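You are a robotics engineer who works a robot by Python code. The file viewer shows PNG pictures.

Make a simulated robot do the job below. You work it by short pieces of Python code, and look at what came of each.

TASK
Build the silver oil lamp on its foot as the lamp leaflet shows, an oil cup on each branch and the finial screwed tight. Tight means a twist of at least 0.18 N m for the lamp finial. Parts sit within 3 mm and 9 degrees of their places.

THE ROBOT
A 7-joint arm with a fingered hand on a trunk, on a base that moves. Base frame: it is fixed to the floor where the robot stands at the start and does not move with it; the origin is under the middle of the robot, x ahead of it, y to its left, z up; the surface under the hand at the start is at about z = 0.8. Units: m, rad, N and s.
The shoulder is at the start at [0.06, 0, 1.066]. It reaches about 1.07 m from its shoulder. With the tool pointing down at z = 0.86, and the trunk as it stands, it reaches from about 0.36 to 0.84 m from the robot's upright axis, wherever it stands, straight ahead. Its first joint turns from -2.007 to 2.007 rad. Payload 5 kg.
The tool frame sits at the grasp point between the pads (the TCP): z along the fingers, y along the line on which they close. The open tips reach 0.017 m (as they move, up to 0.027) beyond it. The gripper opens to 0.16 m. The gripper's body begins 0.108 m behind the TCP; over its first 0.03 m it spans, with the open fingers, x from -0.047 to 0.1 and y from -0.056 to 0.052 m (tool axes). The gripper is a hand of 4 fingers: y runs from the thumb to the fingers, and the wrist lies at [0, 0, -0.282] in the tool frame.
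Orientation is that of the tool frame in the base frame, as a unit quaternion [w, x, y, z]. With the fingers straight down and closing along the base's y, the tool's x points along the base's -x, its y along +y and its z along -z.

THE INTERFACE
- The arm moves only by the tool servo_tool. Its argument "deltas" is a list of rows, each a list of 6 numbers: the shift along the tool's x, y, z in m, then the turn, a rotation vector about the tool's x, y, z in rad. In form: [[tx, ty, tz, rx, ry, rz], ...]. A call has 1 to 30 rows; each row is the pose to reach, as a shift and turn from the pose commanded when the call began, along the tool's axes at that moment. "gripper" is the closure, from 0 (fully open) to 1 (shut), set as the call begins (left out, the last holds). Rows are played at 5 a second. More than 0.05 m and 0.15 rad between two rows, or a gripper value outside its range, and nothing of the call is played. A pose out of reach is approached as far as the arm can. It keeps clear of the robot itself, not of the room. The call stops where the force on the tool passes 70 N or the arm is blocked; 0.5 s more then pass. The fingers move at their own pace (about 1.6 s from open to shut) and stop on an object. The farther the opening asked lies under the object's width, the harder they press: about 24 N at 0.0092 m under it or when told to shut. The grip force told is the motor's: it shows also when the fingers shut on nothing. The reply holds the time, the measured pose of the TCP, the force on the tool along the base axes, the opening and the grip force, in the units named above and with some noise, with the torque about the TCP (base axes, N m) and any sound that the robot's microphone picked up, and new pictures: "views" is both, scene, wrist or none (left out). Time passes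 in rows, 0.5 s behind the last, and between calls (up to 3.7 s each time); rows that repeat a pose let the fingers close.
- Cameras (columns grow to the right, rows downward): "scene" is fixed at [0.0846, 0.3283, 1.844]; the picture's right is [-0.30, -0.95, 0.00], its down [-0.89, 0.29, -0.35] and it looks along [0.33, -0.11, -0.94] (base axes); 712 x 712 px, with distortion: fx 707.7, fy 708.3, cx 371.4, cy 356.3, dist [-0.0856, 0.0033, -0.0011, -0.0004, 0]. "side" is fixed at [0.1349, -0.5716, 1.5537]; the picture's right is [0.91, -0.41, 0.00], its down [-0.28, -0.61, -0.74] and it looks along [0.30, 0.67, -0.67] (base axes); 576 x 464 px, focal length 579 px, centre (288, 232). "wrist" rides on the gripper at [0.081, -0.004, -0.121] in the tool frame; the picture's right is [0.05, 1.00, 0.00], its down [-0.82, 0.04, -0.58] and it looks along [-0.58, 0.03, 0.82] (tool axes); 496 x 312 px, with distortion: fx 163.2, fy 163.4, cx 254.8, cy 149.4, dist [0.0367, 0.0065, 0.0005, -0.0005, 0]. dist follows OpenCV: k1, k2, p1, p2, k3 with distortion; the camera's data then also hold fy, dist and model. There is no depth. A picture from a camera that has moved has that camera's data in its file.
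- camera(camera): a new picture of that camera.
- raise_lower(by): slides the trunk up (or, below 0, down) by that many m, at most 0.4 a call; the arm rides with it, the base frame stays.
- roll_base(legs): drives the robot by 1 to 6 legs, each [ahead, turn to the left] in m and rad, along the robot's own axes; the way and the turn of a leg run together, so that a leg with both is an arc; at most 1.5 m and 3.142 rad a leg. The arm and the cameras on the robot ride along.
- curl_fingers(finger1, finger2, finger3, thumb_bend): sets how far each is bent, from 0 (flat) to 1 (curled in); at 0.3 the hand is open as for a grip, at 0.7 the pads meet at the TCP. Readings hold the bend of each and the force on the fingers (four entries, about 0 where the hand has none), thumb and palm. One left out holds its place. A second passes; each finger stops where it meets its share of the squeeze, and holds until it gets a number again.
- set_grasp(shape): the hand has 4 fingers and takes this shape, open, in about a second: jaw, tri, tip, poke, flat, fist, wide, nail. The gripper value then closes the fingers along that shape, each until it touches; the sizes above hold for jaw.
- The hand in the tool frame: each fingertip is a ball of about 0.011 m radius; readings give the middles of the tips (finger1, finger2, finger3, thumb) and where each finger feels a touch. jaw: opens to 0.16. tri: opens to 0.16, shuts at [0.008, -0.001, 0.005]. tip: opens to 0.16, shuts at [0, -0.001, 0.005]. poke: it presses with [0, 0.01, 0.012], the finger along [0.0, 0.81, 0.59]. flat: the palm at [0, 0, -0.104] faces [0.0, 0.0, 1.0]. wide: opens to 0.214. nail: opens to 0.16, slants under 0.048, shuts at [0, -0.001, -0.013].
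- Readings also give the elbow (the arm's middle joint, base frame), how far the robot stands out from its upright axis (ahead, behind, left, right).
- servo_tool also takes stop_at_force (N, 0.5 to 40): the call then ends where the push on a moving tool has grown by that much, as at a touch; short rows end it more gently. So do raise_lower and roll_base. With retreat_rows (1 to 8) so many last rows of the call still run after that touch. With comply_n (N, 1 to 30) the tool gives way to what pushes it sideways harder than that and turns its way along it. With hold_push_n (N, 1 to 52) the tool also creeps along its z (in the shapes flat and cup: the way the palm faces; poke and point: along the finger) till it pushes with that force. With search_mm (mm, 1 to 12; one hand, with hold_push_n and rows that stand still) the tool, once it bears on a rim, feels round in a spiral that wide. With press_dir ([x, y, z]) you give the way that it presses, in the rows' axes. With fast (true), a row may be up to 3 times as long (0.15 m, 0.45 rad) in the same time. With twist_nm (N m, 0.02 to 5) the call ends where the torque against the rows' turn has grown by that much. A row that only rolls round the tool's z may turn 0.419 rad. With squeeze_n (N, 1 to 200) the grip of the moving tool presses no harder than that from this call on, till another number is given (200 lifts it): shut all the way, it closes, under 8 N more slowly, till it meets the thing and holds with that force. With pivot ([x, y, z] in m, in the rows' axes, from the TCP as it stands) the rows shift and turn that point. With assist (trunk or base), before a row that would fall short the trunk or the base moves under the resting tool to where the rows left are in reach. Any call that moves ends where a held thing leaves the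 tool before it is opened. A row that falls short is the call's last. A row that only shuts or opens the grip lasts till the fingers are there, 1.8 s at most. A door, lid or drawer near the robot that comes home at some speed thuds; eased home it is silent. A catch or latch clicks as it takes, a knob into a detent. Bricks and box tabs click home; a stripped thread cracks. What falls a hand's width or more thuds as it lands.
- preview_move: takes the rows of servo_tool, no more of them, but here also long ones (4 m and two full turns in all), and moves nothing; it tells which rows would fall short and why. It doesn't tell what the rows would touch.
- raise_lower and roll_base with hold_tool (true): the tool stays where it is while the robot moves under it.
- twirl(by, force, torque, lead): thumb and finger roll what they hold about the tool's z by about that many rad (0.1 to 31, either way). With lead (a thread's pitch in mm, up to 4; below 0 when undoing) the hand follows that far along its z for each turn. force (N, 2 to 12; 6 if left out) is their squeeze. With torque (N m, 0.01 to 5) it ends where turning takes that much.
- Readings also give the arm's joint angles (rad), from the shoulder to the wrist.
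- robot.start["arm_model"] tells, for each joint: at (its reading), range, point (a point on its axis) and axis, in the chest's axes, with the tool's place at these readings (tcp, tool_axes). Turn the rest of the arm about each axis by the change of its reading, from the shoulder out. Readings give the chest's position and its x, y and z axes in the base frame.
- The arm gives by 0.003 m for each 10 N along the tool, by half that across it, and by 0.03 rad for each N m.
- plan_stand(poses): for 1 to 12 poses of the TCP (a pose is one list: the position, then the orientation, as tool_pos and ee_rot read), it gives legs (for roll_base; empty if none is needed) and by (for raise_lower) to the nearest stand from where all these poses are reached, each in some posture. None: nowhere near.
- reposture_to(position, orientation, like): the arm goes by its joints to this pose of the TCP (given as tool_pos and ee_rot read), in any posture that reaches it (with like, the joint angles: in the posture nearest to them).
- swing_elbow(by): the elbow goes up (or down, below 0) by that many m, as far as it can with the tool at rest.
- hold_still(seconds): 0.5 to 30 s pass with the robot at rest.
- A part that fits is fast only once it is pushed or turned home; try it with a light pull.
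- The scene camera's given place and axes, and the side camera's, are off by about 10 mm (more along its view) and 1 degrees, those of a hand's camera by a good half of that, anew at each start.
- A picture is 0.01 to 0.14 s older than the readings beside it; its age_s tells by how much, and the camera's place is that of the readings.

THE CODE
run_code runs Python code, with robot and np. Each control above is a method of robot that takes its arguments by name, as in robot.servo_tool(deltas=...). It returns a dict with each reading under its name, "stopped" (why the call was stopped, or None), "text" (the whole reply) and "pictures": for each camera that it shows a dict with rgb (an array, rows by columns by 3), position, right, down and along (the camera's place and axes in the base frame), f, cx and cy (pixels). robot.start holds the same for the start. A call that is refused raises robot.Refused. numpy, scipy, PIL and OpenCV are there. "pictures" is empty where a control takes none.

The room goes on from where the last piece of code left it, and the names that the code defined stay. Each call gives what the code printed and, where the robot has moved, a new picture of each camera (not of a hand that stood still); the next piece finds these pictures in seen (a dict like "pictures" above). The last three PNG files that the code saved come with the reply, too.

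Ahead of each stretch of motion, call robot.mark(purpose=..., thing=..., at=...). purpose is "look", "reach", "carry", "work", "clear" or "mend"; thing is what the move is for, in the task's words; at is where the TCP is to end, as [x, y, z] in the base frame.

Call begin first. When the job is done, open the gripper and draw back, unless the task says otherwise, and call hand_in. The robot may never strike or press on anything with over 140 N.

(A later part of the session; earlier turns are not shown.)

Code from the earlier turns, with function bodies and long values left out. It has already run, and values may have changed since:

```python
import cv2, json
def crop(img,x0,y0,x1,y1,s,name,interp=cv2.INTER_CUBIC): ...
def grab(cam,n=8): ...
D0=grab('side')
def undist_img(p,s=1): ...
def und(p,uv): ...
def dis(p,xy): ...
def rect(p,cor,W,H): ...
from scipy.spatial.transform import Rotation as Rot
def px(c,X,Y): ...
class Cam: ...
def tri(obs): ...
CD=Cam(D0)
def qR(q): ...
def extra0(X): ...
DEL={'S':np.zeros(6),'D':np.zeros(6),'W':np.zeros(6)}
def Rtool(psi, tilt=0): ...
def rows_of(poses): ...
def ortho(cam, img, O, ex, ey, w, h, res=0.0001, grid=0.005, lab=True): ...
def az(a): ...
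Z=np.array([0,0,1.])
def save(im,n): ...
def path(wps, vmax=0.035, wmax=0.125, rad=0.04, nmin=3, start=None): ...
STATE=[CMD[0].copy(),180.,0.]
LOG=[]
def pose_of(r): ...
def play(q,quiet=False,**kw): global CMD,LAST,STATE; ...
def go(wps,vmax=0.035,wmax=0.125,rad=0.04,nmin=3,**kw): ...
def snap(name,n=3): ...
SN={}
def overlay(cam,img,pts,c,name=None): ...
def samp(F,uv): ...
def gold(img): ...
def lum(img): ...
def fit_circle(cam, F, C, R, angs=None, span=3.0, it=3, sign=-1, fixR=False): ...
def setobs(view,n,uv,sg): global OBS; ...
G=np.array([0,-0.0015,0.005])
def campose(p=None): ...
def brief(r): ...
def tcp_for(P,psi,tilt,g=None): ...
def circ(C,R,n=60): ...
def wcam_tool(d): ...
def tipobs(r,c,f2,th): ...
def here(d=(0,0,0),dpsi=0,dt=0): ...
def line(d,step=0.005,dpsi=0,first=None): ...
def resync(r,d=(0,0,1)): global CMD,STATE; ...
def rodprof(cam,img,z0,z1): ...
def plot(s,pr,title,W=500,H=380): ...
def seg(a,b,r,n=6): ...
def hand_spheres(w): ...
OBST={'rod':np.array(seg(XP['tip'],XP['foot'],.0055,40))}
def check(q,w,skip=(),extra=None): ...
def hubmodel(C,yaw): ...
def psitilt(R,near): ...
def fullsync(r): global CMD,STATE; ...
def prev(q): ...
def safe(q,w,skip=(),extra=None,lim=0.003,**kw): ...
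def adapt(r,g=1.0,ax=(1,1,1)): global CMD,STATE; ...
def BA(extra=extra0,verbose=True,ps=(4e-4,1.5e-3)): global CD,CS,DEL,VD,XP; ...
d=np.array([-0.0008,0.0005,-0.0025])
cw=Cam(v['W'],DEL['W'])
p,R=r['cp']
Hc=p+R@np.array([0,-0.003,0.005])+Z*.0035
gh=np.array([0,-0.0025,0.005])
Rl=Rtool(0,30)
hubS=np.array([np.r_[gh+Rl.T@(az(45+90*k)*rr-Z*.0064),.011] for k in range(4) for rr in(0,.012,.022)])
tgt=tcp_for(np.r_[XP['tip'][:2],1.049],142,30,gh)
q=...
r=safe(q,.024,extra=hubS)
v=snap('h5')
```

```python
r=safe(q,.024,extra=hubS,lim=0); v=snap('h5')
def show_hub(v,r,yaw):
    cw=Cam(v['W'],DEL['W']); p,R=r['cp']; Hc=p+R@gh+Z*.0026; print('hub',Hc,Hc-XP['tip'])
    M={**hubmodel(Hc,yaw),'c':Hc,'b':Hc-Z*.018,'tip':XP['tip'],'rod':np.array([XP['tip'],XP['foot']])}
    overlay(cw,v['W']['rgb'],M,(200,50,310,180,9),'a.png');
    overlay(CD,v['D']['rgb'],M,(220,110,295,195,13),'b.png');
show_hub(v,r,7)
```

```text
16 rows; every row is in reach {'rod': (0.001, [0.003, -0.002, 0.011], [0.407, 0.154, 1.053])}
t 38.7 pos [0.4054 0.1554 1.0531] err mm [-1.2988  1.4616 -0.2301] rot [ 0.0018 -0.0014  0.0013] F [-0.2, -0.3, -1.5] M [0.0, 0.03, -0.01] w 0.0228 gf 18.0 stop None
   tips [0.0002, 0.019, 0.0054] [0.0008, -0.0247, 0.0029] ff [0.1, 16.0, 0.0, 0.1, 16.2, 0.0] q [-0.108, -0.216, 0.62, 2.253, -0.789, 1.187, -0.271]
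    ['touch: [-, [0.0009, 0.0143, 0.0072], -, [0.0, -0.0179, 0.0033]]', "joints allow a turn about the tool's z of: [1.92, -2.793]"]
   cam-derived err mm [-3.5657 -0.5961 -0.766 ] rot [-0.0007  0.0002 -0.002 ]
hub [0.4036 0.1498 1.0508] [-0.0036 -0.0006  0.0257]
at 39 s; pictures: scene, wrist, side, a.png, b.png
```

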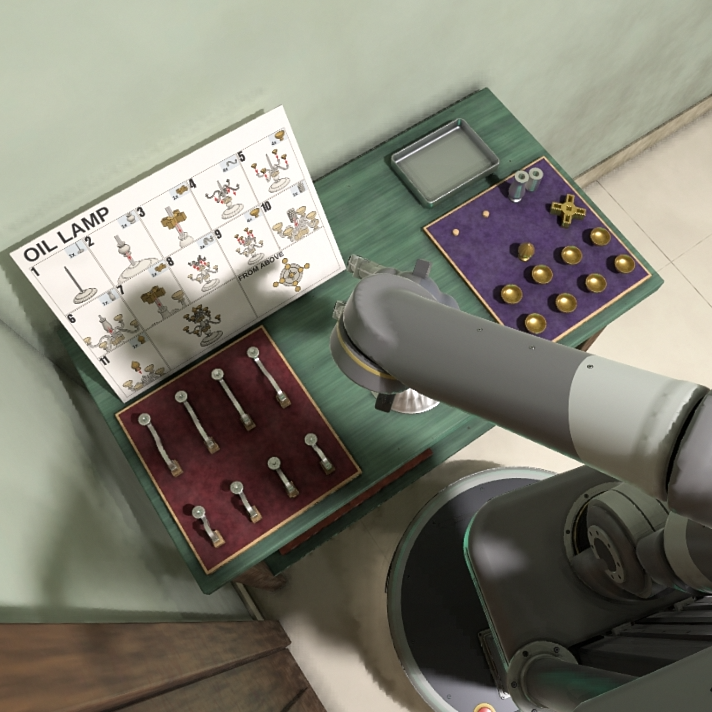

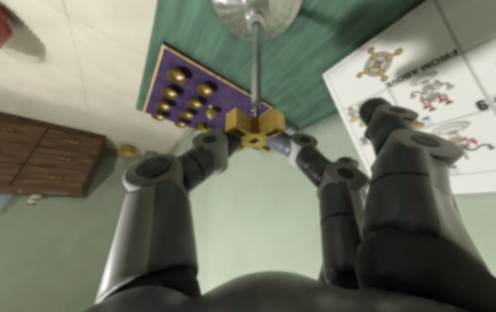

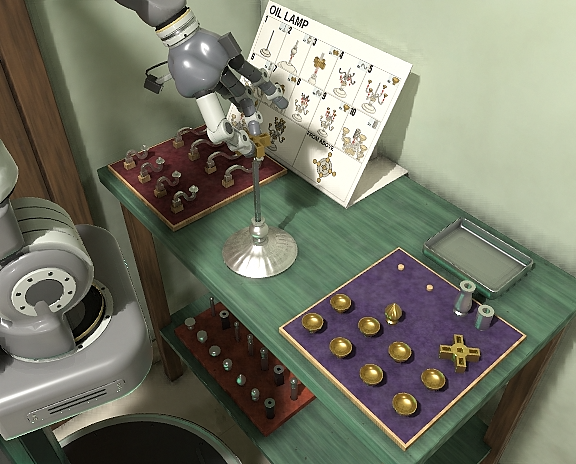

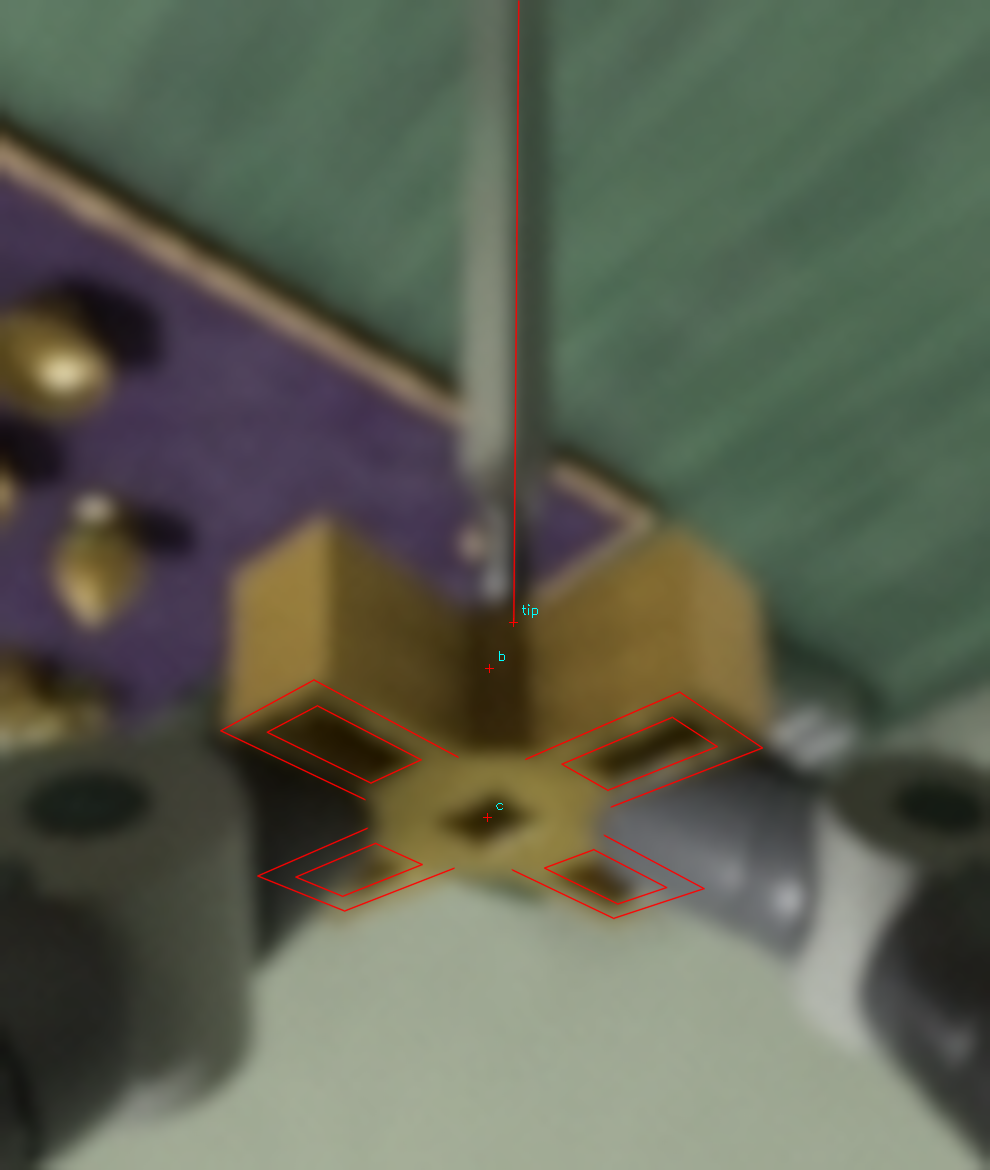

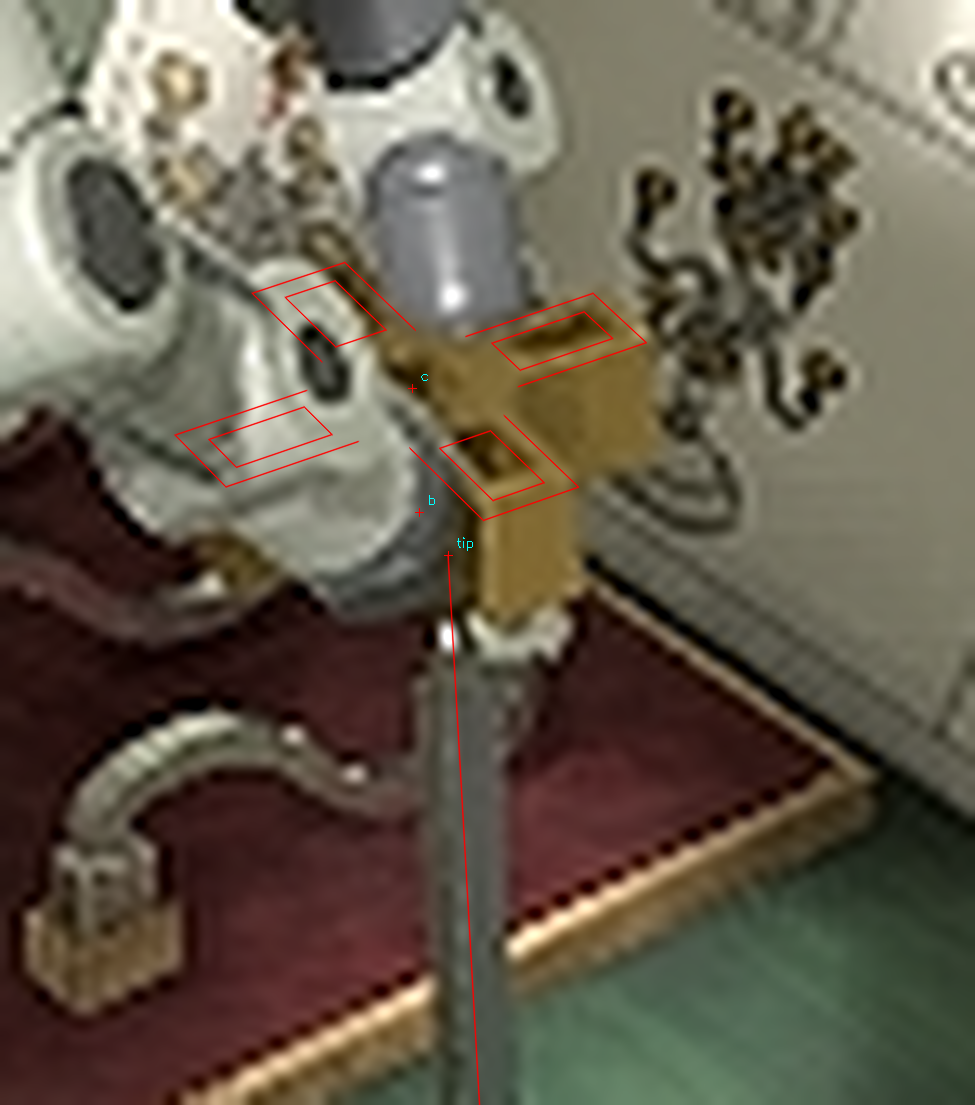

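```python
AM=robot.start['arm_model']
def FK(r):
    q=np.array(r['joint angles']); R=np.eye(3); t=np.zeros(3)
    for i in range(7):
        Ri=Rot.from_rotvec(np.array(AM['axis'][i])/np.linalg.norm(AM['axis'][i])*(q[i]-AM['at'][i])).as_matrix(); p=np.array(AM['point'][i])
        t=t+R@(p-Ri@p); R=R@Ri
    A=np.array(r['chest axes']).T
    return np.array(r['chest position'])+A@(R@np.array(AM['tcp'])+t)
for r_ in LOG:
    f=FK(r_); print(r_['time'],'tool-FK',(np.array(r_['tool_pos'])-f)*1e3,'cam-FK',(r_['cp'][0]-f)*1e3 if 'cp' in r_ else '')
d0=np.array([0.0025,-0.0008,0])
r=play([here(d0*.7+[0,0,-.002]),here(d0+[0,0,-.004])]+[here(d0+[0,0,-z]) for z in(.007,.010,.013,.015)],stop_at_force=3); v=snap('h6'); show_hub(v,r,7)
```

```text
3.2 tool-FK [1.1807 0.4977 0.2941] cam-FK 
5.6 tool-FK [-0.7197  0.6271  0.1943] cam-FK [-1.503  -1.0298  0.4753]
6.9 tool-FK [-0.8805 -0.6937  0.8015] cam-FK [-1.6091 -1.5228 -0.3537]
10.8 tool-FK [-0.532   0.3148 -0.4064] cam-FK [-0.7106 -0.5473  0.6719]
13.0 tool-FK [-0.1343  0.2151 -0.2635] cam-FK [-0.2924 -1.8922 -0.3833]
18.9 tool-FK [ 0.0795 -0.3391  0.2641] cam-FK [-0.285  -1.526   0.3973]
20.7 tool-FK [-0.3593  0.646   1.0123] cam-FK [-0.9698 -0.6134  1.237 ]
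24.2 tool-FK [-0.9116 -0.8746  0.1646] cam-FK [-0.1666 -1.8884  0.748 ]
25.8 tool-FK [-0.4848  0.3414 -1.2331] cam-FK [ 0.0447 -1.2293 -0.0375]
29.7 tool-FK [ 0.1523 -0.5921 -1.8799] cam-FK [ 0.8563 -1.2904 -2.3546]
31.9 tool-FK [-0.0153 -1.218  -1.7608] cam-FK [ 0.4688 -2.3134 -0.8186]
33.4 tool-FK [ 2.249  -0.9868 -1.5176] cam-FK [ 1.3353 -1.4453 -1.7636]
35.2 tool-FK [ 1.4588 -1.2159  1.1935] cam-FK [ 1.8136 -1.9729  1.3733]
38.7 tool-FK [ 1.1511 -0.4856  1.3505] cam-FK [-1.1157 -2.5433  0.8146]
t 40.4 pos [0.4084 0.1543 1.0386] err mm [-0.7988  1.1616  0.2699] rot [ 0.0053 -0.0005 -0.002 ] F [-0.4, 0.4, -2.2] M [0.02, 0.02, 0.01] w 0.0228 gf 18.3 stop None
   tips [0.0002, 0.019, 0.0054] [0.0008, -0.0247, 0.0029] ff [0.1, 17.0, 0.1, 0.0, 16.7, 0.1] q [-0.103, -0.188, 0.627, 2.271, -0.803, 1.148, -0.223]
    ['touch: [-, [0.0, 0.0142, 0.0073], -, [-0.001, -0.018, 0.0029]]', "joints allow a turn about the tool's z of: [2.967, -2.793]"]
   cam-derived err mm [-1.2245  0.4597  0.0055] rot [ 0.0025  0.001  -0.0034]
hub [0.4084 0.1501 1.0366] [ 0.0013 -0.0003  0.0115]
at 40 s; pictures: scene, wrist, side, a.png, b.png
```

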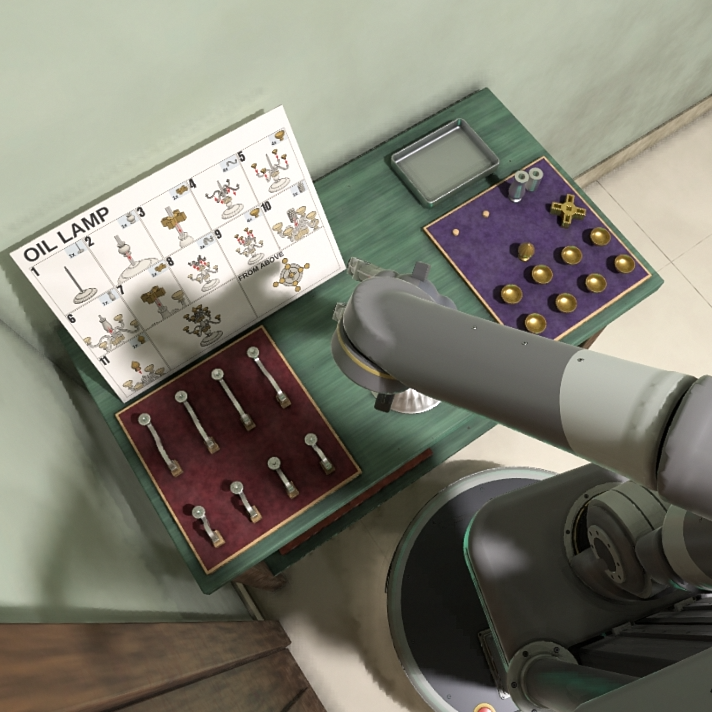

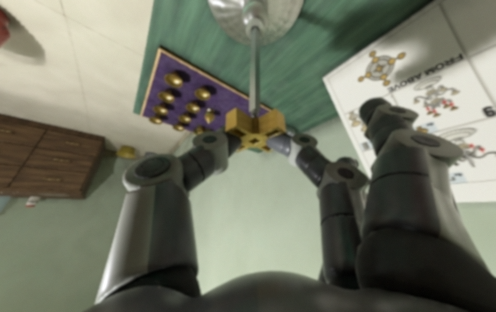

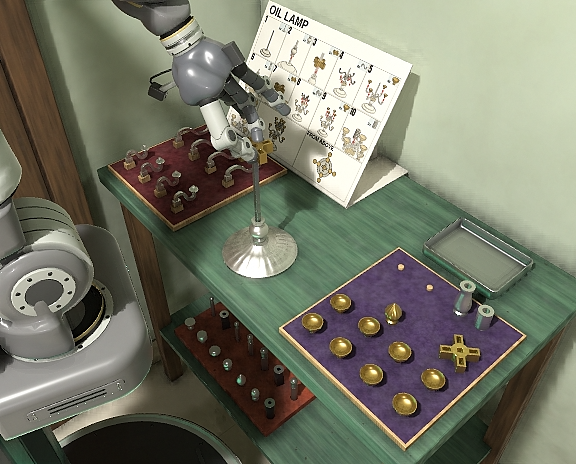

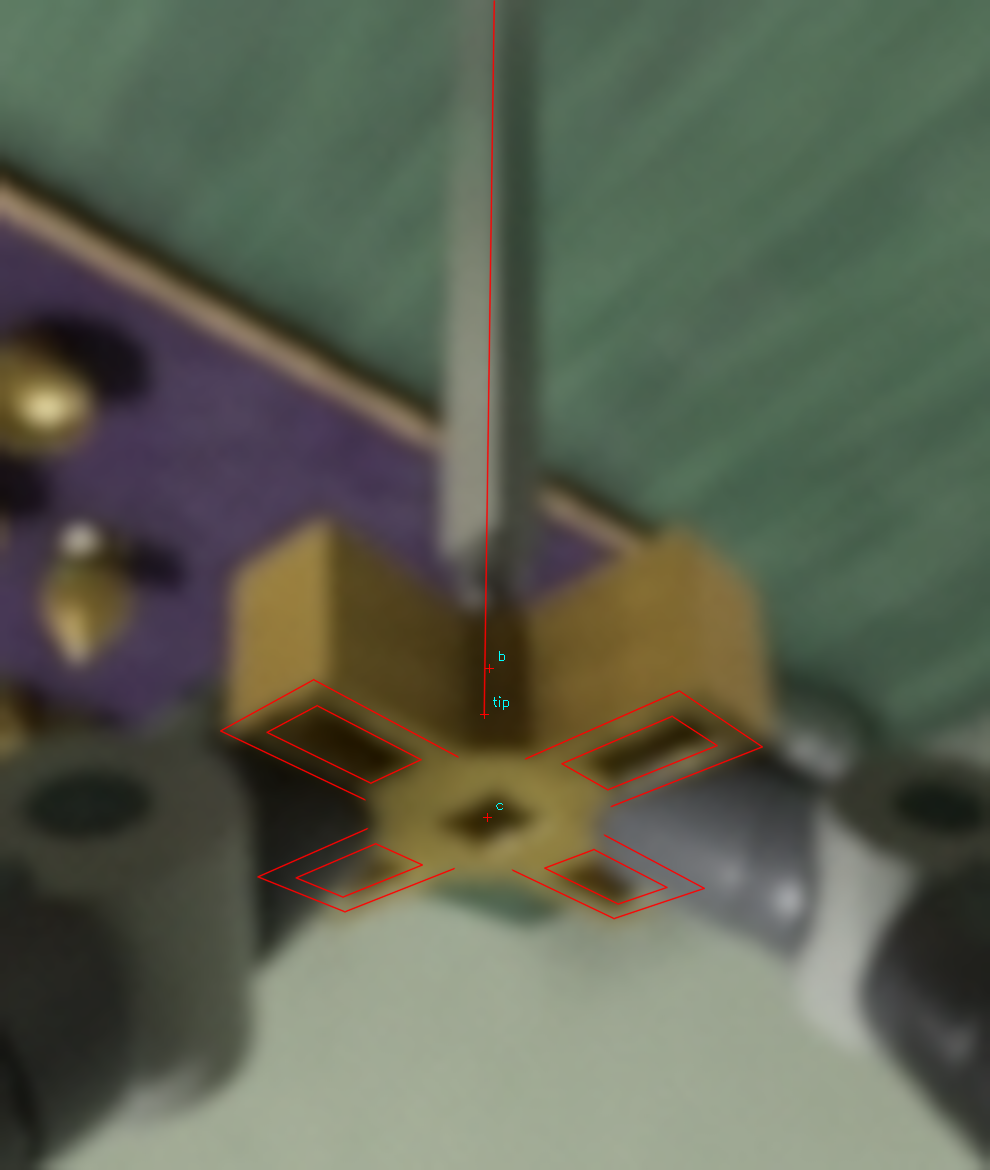

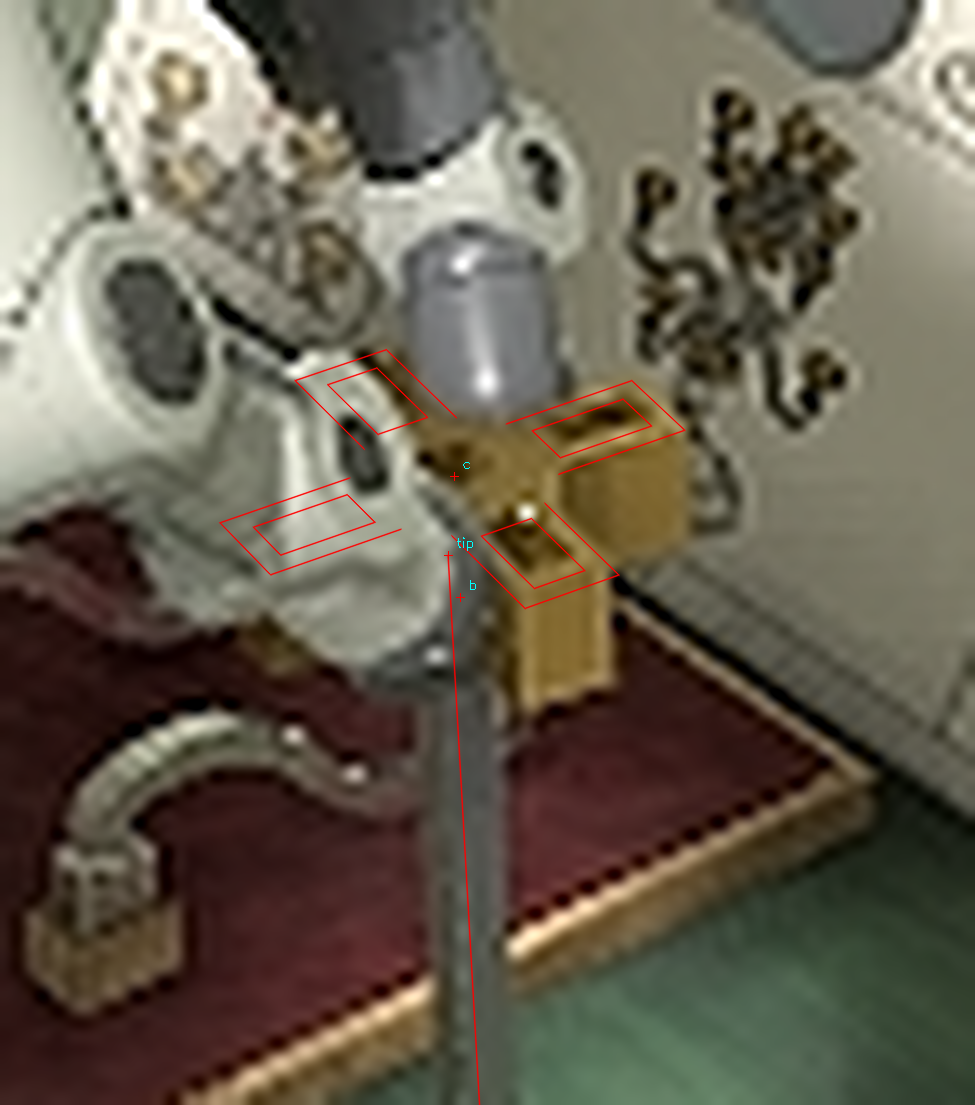

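```python
r=play(line([0,0,-0.028],0.0035,first=-az(52)*.0004),stop_at_force=3.5)
if r['stopped']: resync(r)
v=snap('h7'); show_hub(v,r,7)
```

```text
t 41.8 pos [0.4076 0.1547 1.0305] err mm [-1.3526  1.8768 20.1699] rot [ 0.0057 -0.0021  0.003 ] F [0.7, 3.9, -0.7] M [0.03, -0.03, 0.02] w 0.0228 gf 18.0 stop stopped in row 5: the force on the tool changed by as much as was asked; the commanded pose now lies on the row's line, as far along as the tool got
   tips [0.0002, 0.019, 0.0054] [-0.0006, -0.0244, 0.0034] ff [0.0, 19.4, 0.1, 0.0, 16.4, 0.0] q [-0.103, -0.178, 0.63, 2.288, -0.81, 1.122, -0.194]
    ['touch: [-, [-0.0003, 0.0138, 0.0076], -, [-0.001, -0.0179, 0.004]]', "joints allow a turn about the tool's z of: [3.316, -2.793]", "stopped in row 5: the force on the tool changed by as much as was asked; the commanded pose now lies on the row's line, as far along as the tool got"]
   cam-derived err mm [-0.5795 -0.5487 19.428 ] rot [ 0.0023 -0.0019 -0.0006]
hub [0.4088 0.1488 1.028 ] [ 0.0017 -0.0017  0.0029]
at 42 s; pictures: scene, wrist, side, a.png, b.png
```

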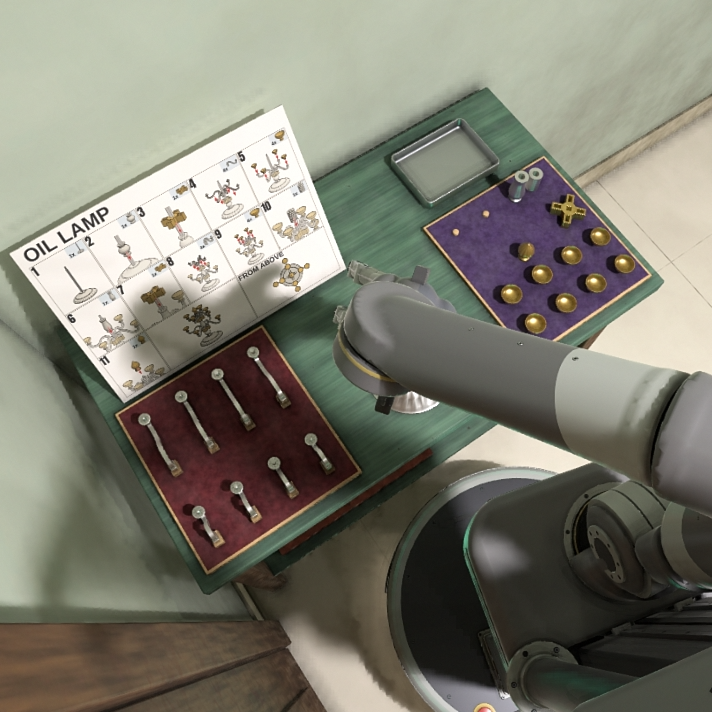

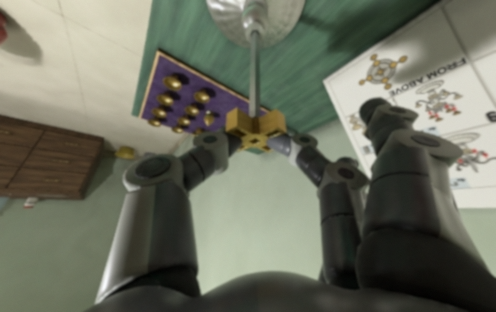

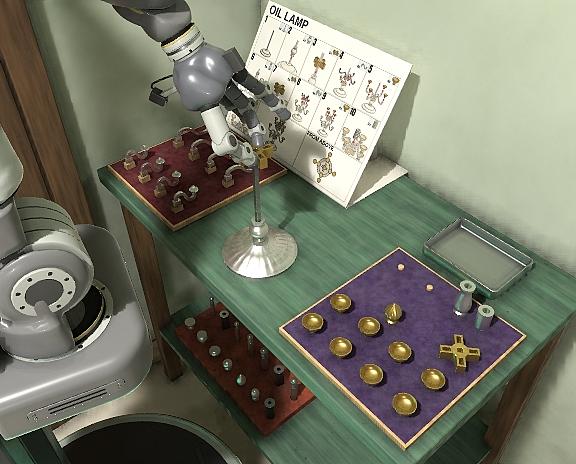

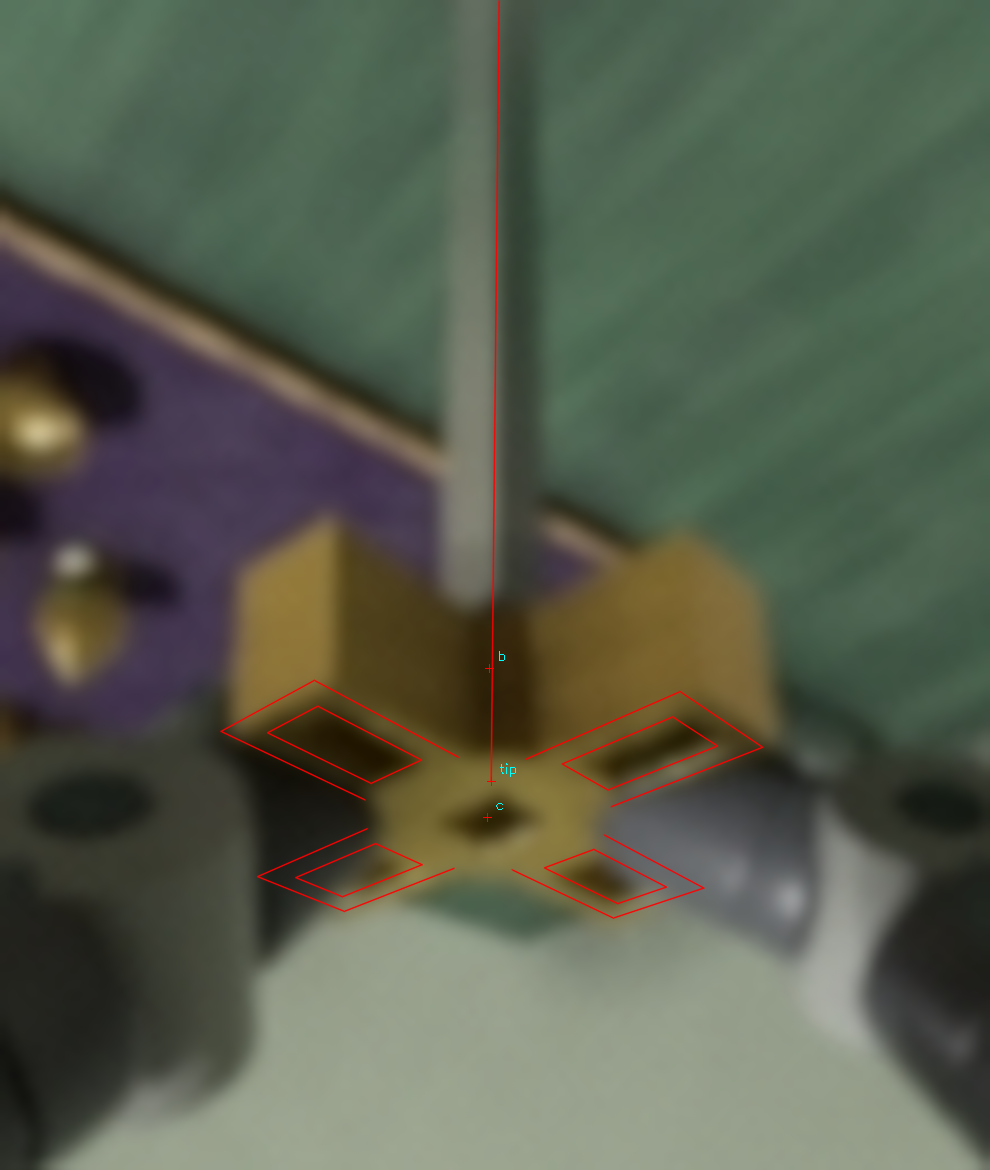

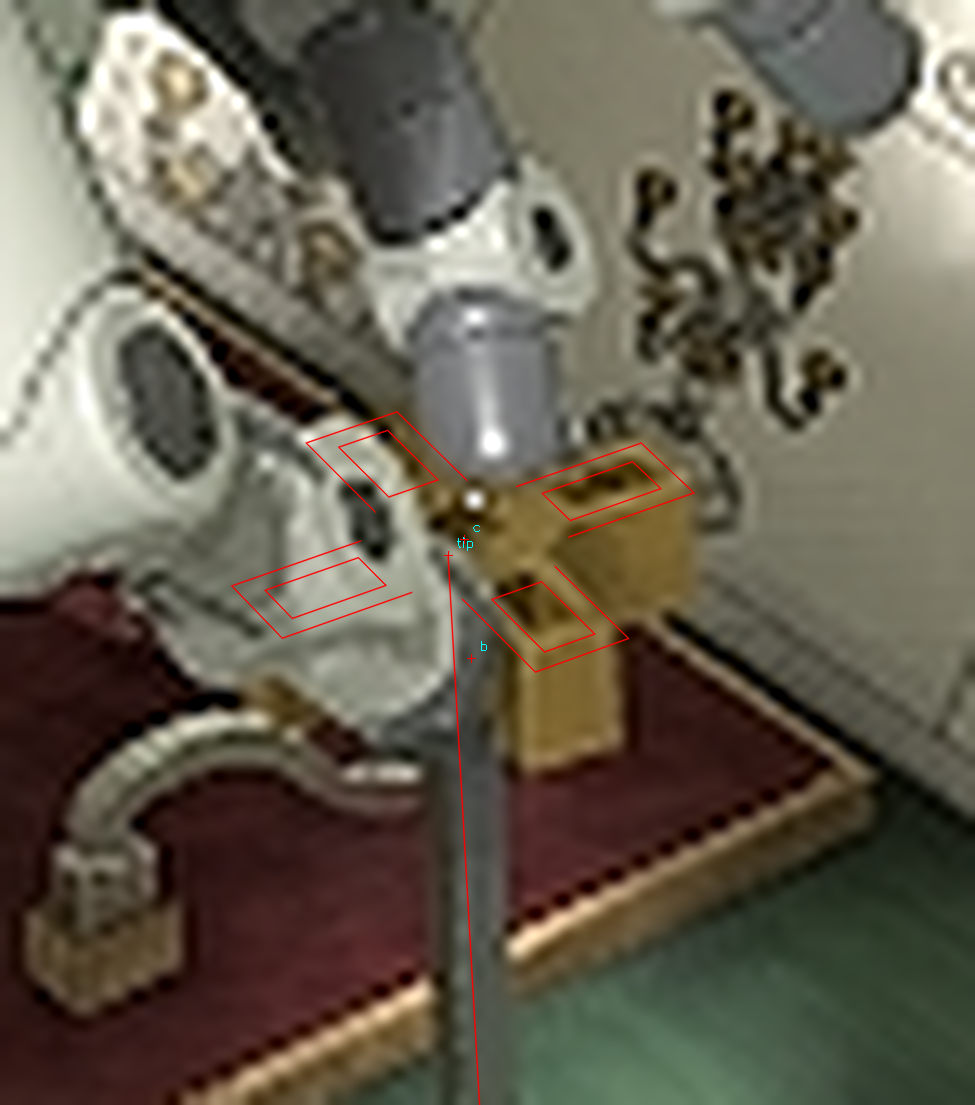

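```python
def shift(a,b,box):
    x0,y0,x1,y1=box; A=lum(a)[y0:y1,x0:x1].astype(np.float32); B=lum(b).astype(np.float32)
    M=np.float32([[1,0,x0],[0,1,y0]])
    cc,M=cv2.findTransformECC(A,B,M,cv2.MOTION_TRANSLATION,(3,100,1e-6),None,1)
    return M[:,2]-[x0,y0],round(cc,3)
for k in['h5','h6','h7']:
    print(k,'foot',shift(D0['rgb'],SN[k]['D']['rgb'],(218,248,302,284)),'rod',shift(SN['h4']['D']['rgb'],SN[k]['D']['rgb'],(250,178,266,212)),'ball',shift(SN['h4']['D']['rgb'],SN[k]['D']['rgb'],(247,214,273,246)))
ims=[]
for k in['h4','h6','h7']:
    azm,s,pr=rodprof(CD,SN[k]['D']['rgb'],.93,.965); ims.append(plot(s,pr,k))
for k in['h5','h6','h7']:
    azm,s,pr=rodprof(Cam(SN[k]['W'],DEL['W']),SN[k]['W']['rgb'],.95,.985); ims.append(plot(s,pr,k+' %.1f'%azm))
save(np.vstack([np.hstack(ims[:3]),np.hstack(ims[3:])]),'a.png')
```

```text
h5 foot (array([-0.1983, -0.123 ]), 0.938) rod (array([-0.1207,  0.1023]), 0.888) ball (array([-0.1779, -0.203 ]), 0.667)
h6 foot (array([-0.1905, -0.1239]), 0.938) rod (array([-0.1371,  0.1371]), 0.843) ball (array([-0.1719, -0.2131]), 0.663)
h7 foot (array([-0.1799, -0.1193]), 0.939) rod (array([-0.2571,  0.2076]), 0.762) ball (array([-0.1622, -0.2143]), 0.664)
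at 42 s; pictures: a.png
```

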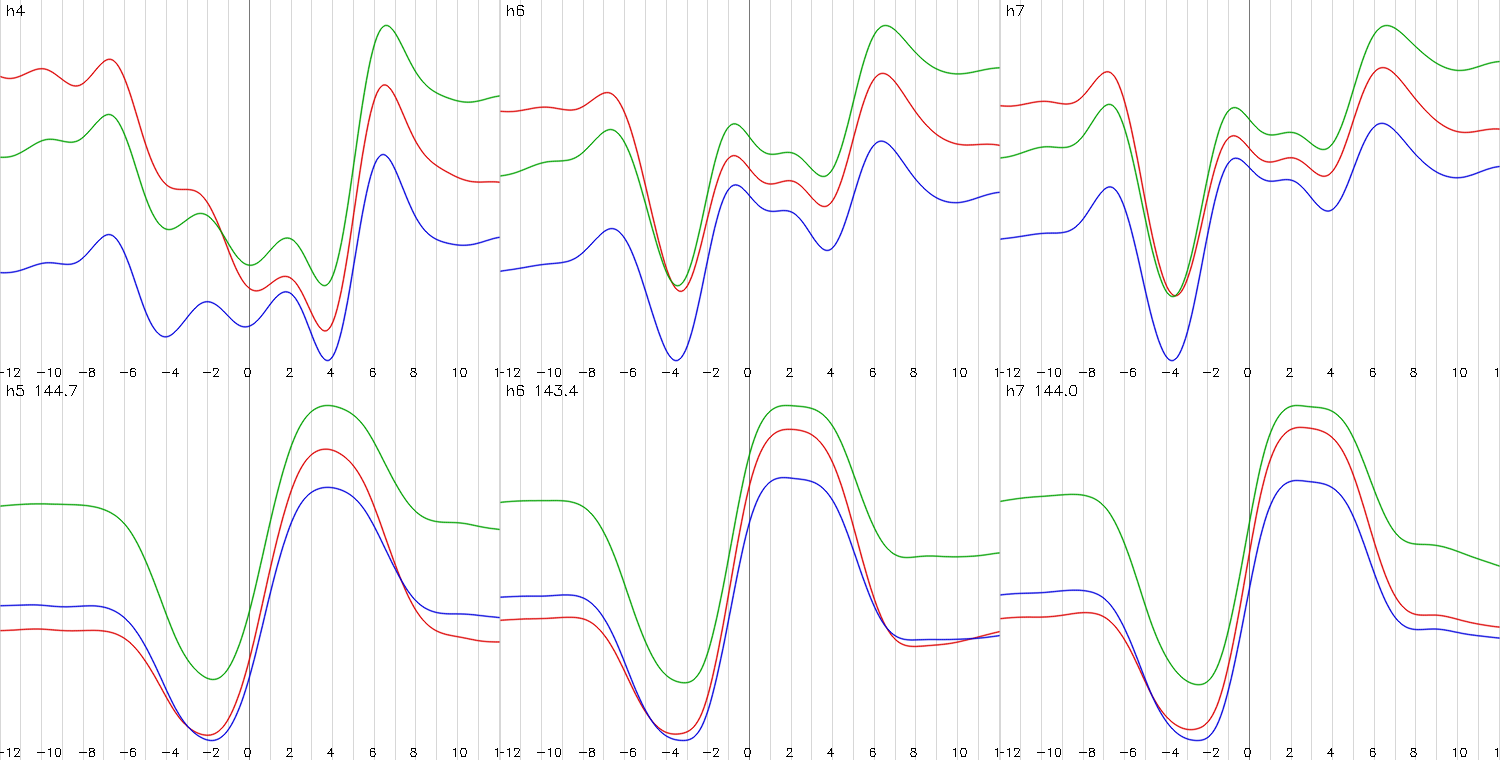

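```python
f=np.array([0.0001,0.0009,0])
r=play([here(f,-1)]+[here(f+[0,0,-z],-1) for z in np.arange(.003,.0251,.003)],stop_at_force=4)
if r['stopped']: resync(r)
v=snap('h8'); show_hub(v,r,5)
```

```text
t 43.3 pos [0.4068 0.1552 1.025 ] err mm [-2.2526  1.4768 19.2419] rot [ 0.006  -0.0019  0.0028] F [0.7, 2.1, -1.1] M [0.04, -0.01, 0.02] w 0.023 gf 18.1 stop stopped in row 5: the force on the tool changed by as much as was asked; the commanded pose now lies on the row's line, as far along as the tool got
   tips [0.0002, 0.019, 0.0054] [-0.0006, -0.0244, 0.0034] ff [0.0, 19.1, 0.0, 0.0, 17.0, 0.0] q [-0.103, -0.162, 0.642, 2.29, -0.824, 1.124, -0.155]
    ['touch: [-, [-0.0002, 0.0143, 0.0084], -, [-0.0009, -0.017, 0.0023]]', "joints allow a turn about the tool's z of: [3.316, -2.793]", "stopped in row 5: the force on the tool changed by as much as was asked; the commanded pose now lies on the row's line, as far along as the tool got"]
   cam-derived err mm [-2.1905  0.4707 17.9531] rot [0.003  0.0008 0.0023]
hub [0.4072 0.1507 1.022 ] [ 0.0001  0.0003 -0.0031]
at 43 s; pictures: scene, wrist, side, a.png, b.png
```

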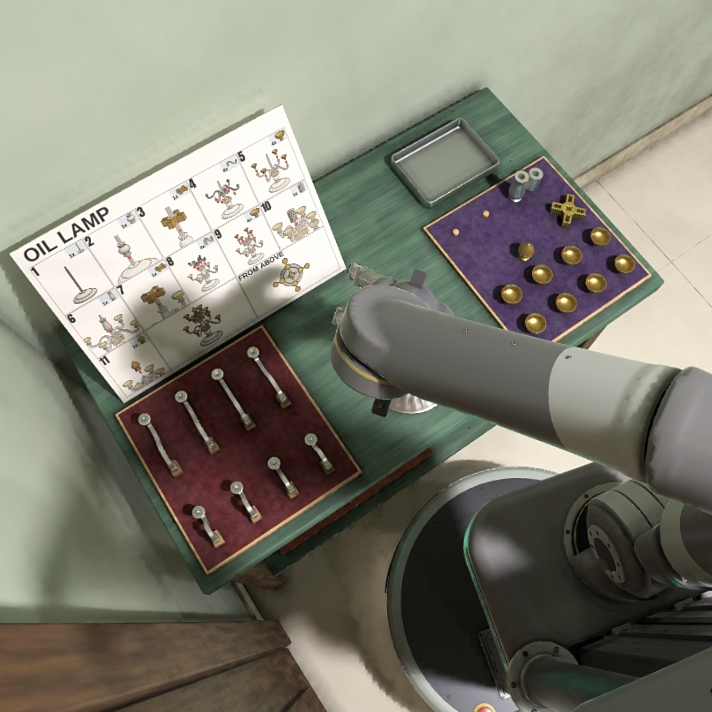

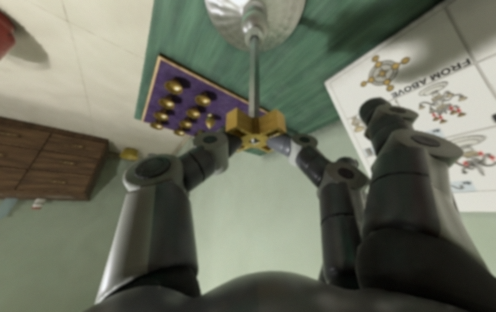

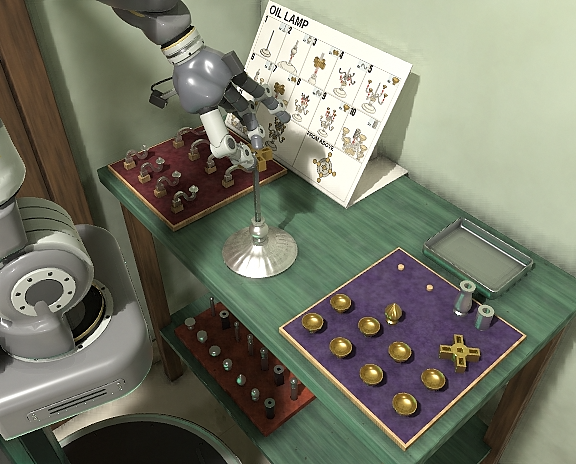

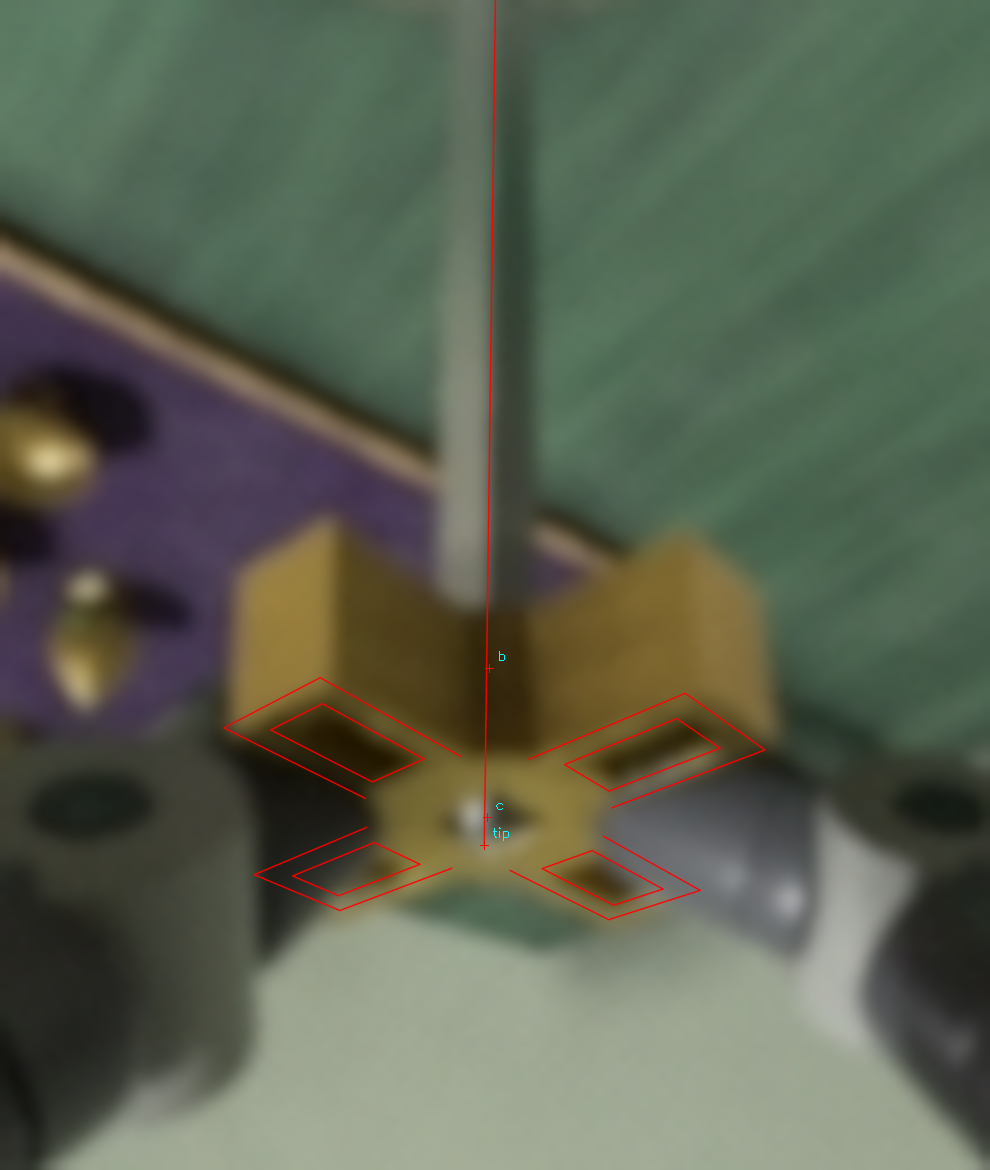

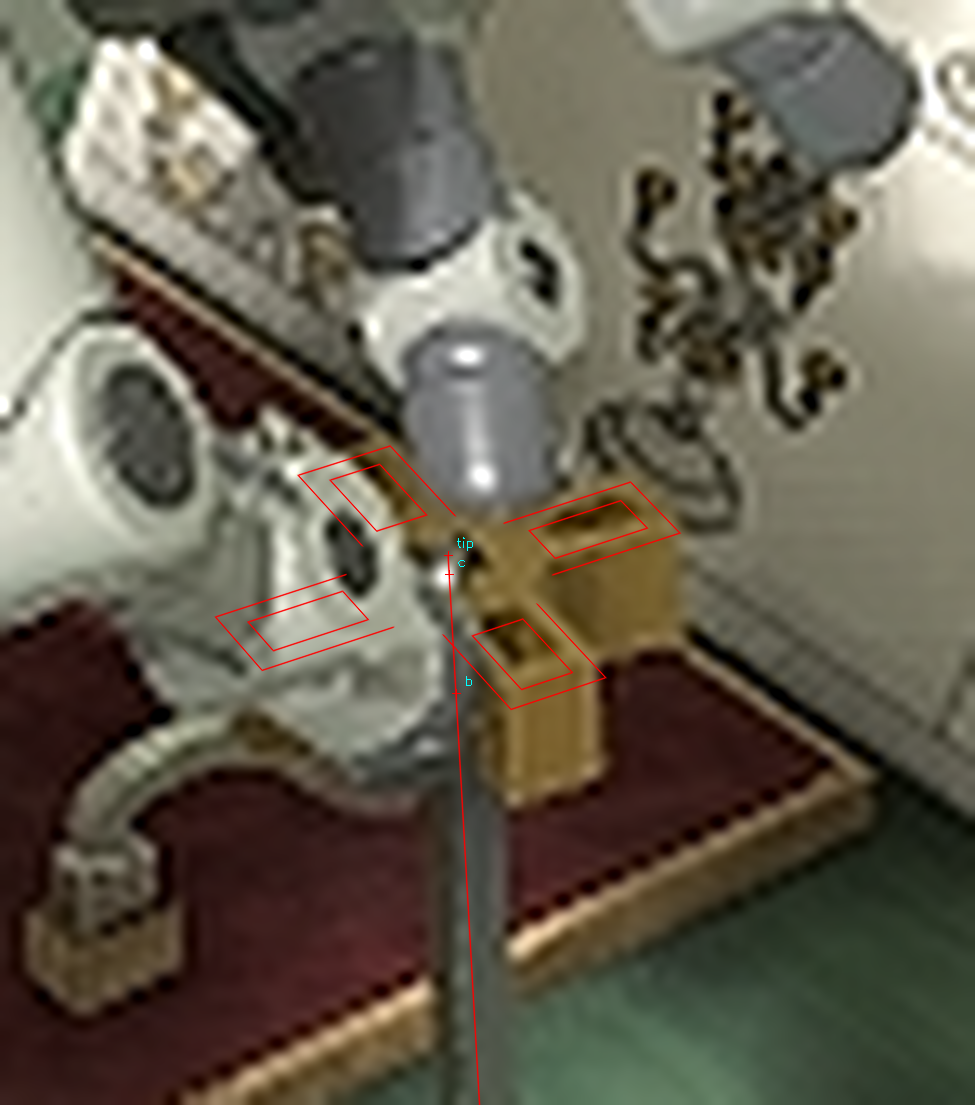

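```python
r=play(line([0,0,-0.06],0.005,first=[0.0,0.0005,0]),stop_at_force=6)
if r['stopped']: resync(r)
v=snap('h9'); show_hub(v,r,5)
```

```text
t 44.2 pos [0.4069 0.1555 1.0249] err mm [-2.1526  1.2768 61.1888] rot [0.0053 0.0004 0.0003] F [-2.0, 0.2, -1.3] M [0.0, 0.02, 0.03] w 0.0231 gf 18.4 stop stopped in row 2: the force on the tool changed by as much as was asked; the commanded pose now lies on the row's line, as far along as the tool got
   tips [0.0002, 0.019, 0.0054] [-0.0006, -0.0244, 0.0034] ff [0.0, 18.5, 0.0, 0.0, 18.7, 0.0] q [-0.103, -0.159, 0.644, 2.288, -0.826, 1.127, -0.154]
    ['touch: [-, [-0.0001, 0.0141, 0.0075], -, [-0.0012, -0.0174, 0.0035]]', "joints allow a turn about the tool's z of: [3.316, -2.793]", "stopped in row 2: the force on the tool changed by as much as was asked; the commanded pose now lies on the row's line, as far along as the tool got"]
   cam-derived err mm [-2.0215  0.2222 59.8694] rot [0.0021 0.0018 0.0014]
hub [0.4074 0.1509 1.0218] [ 0.0003  0.0005 -0.0033]
at 44 s; pictures: scene, wrist, side, a.png, b.png
```

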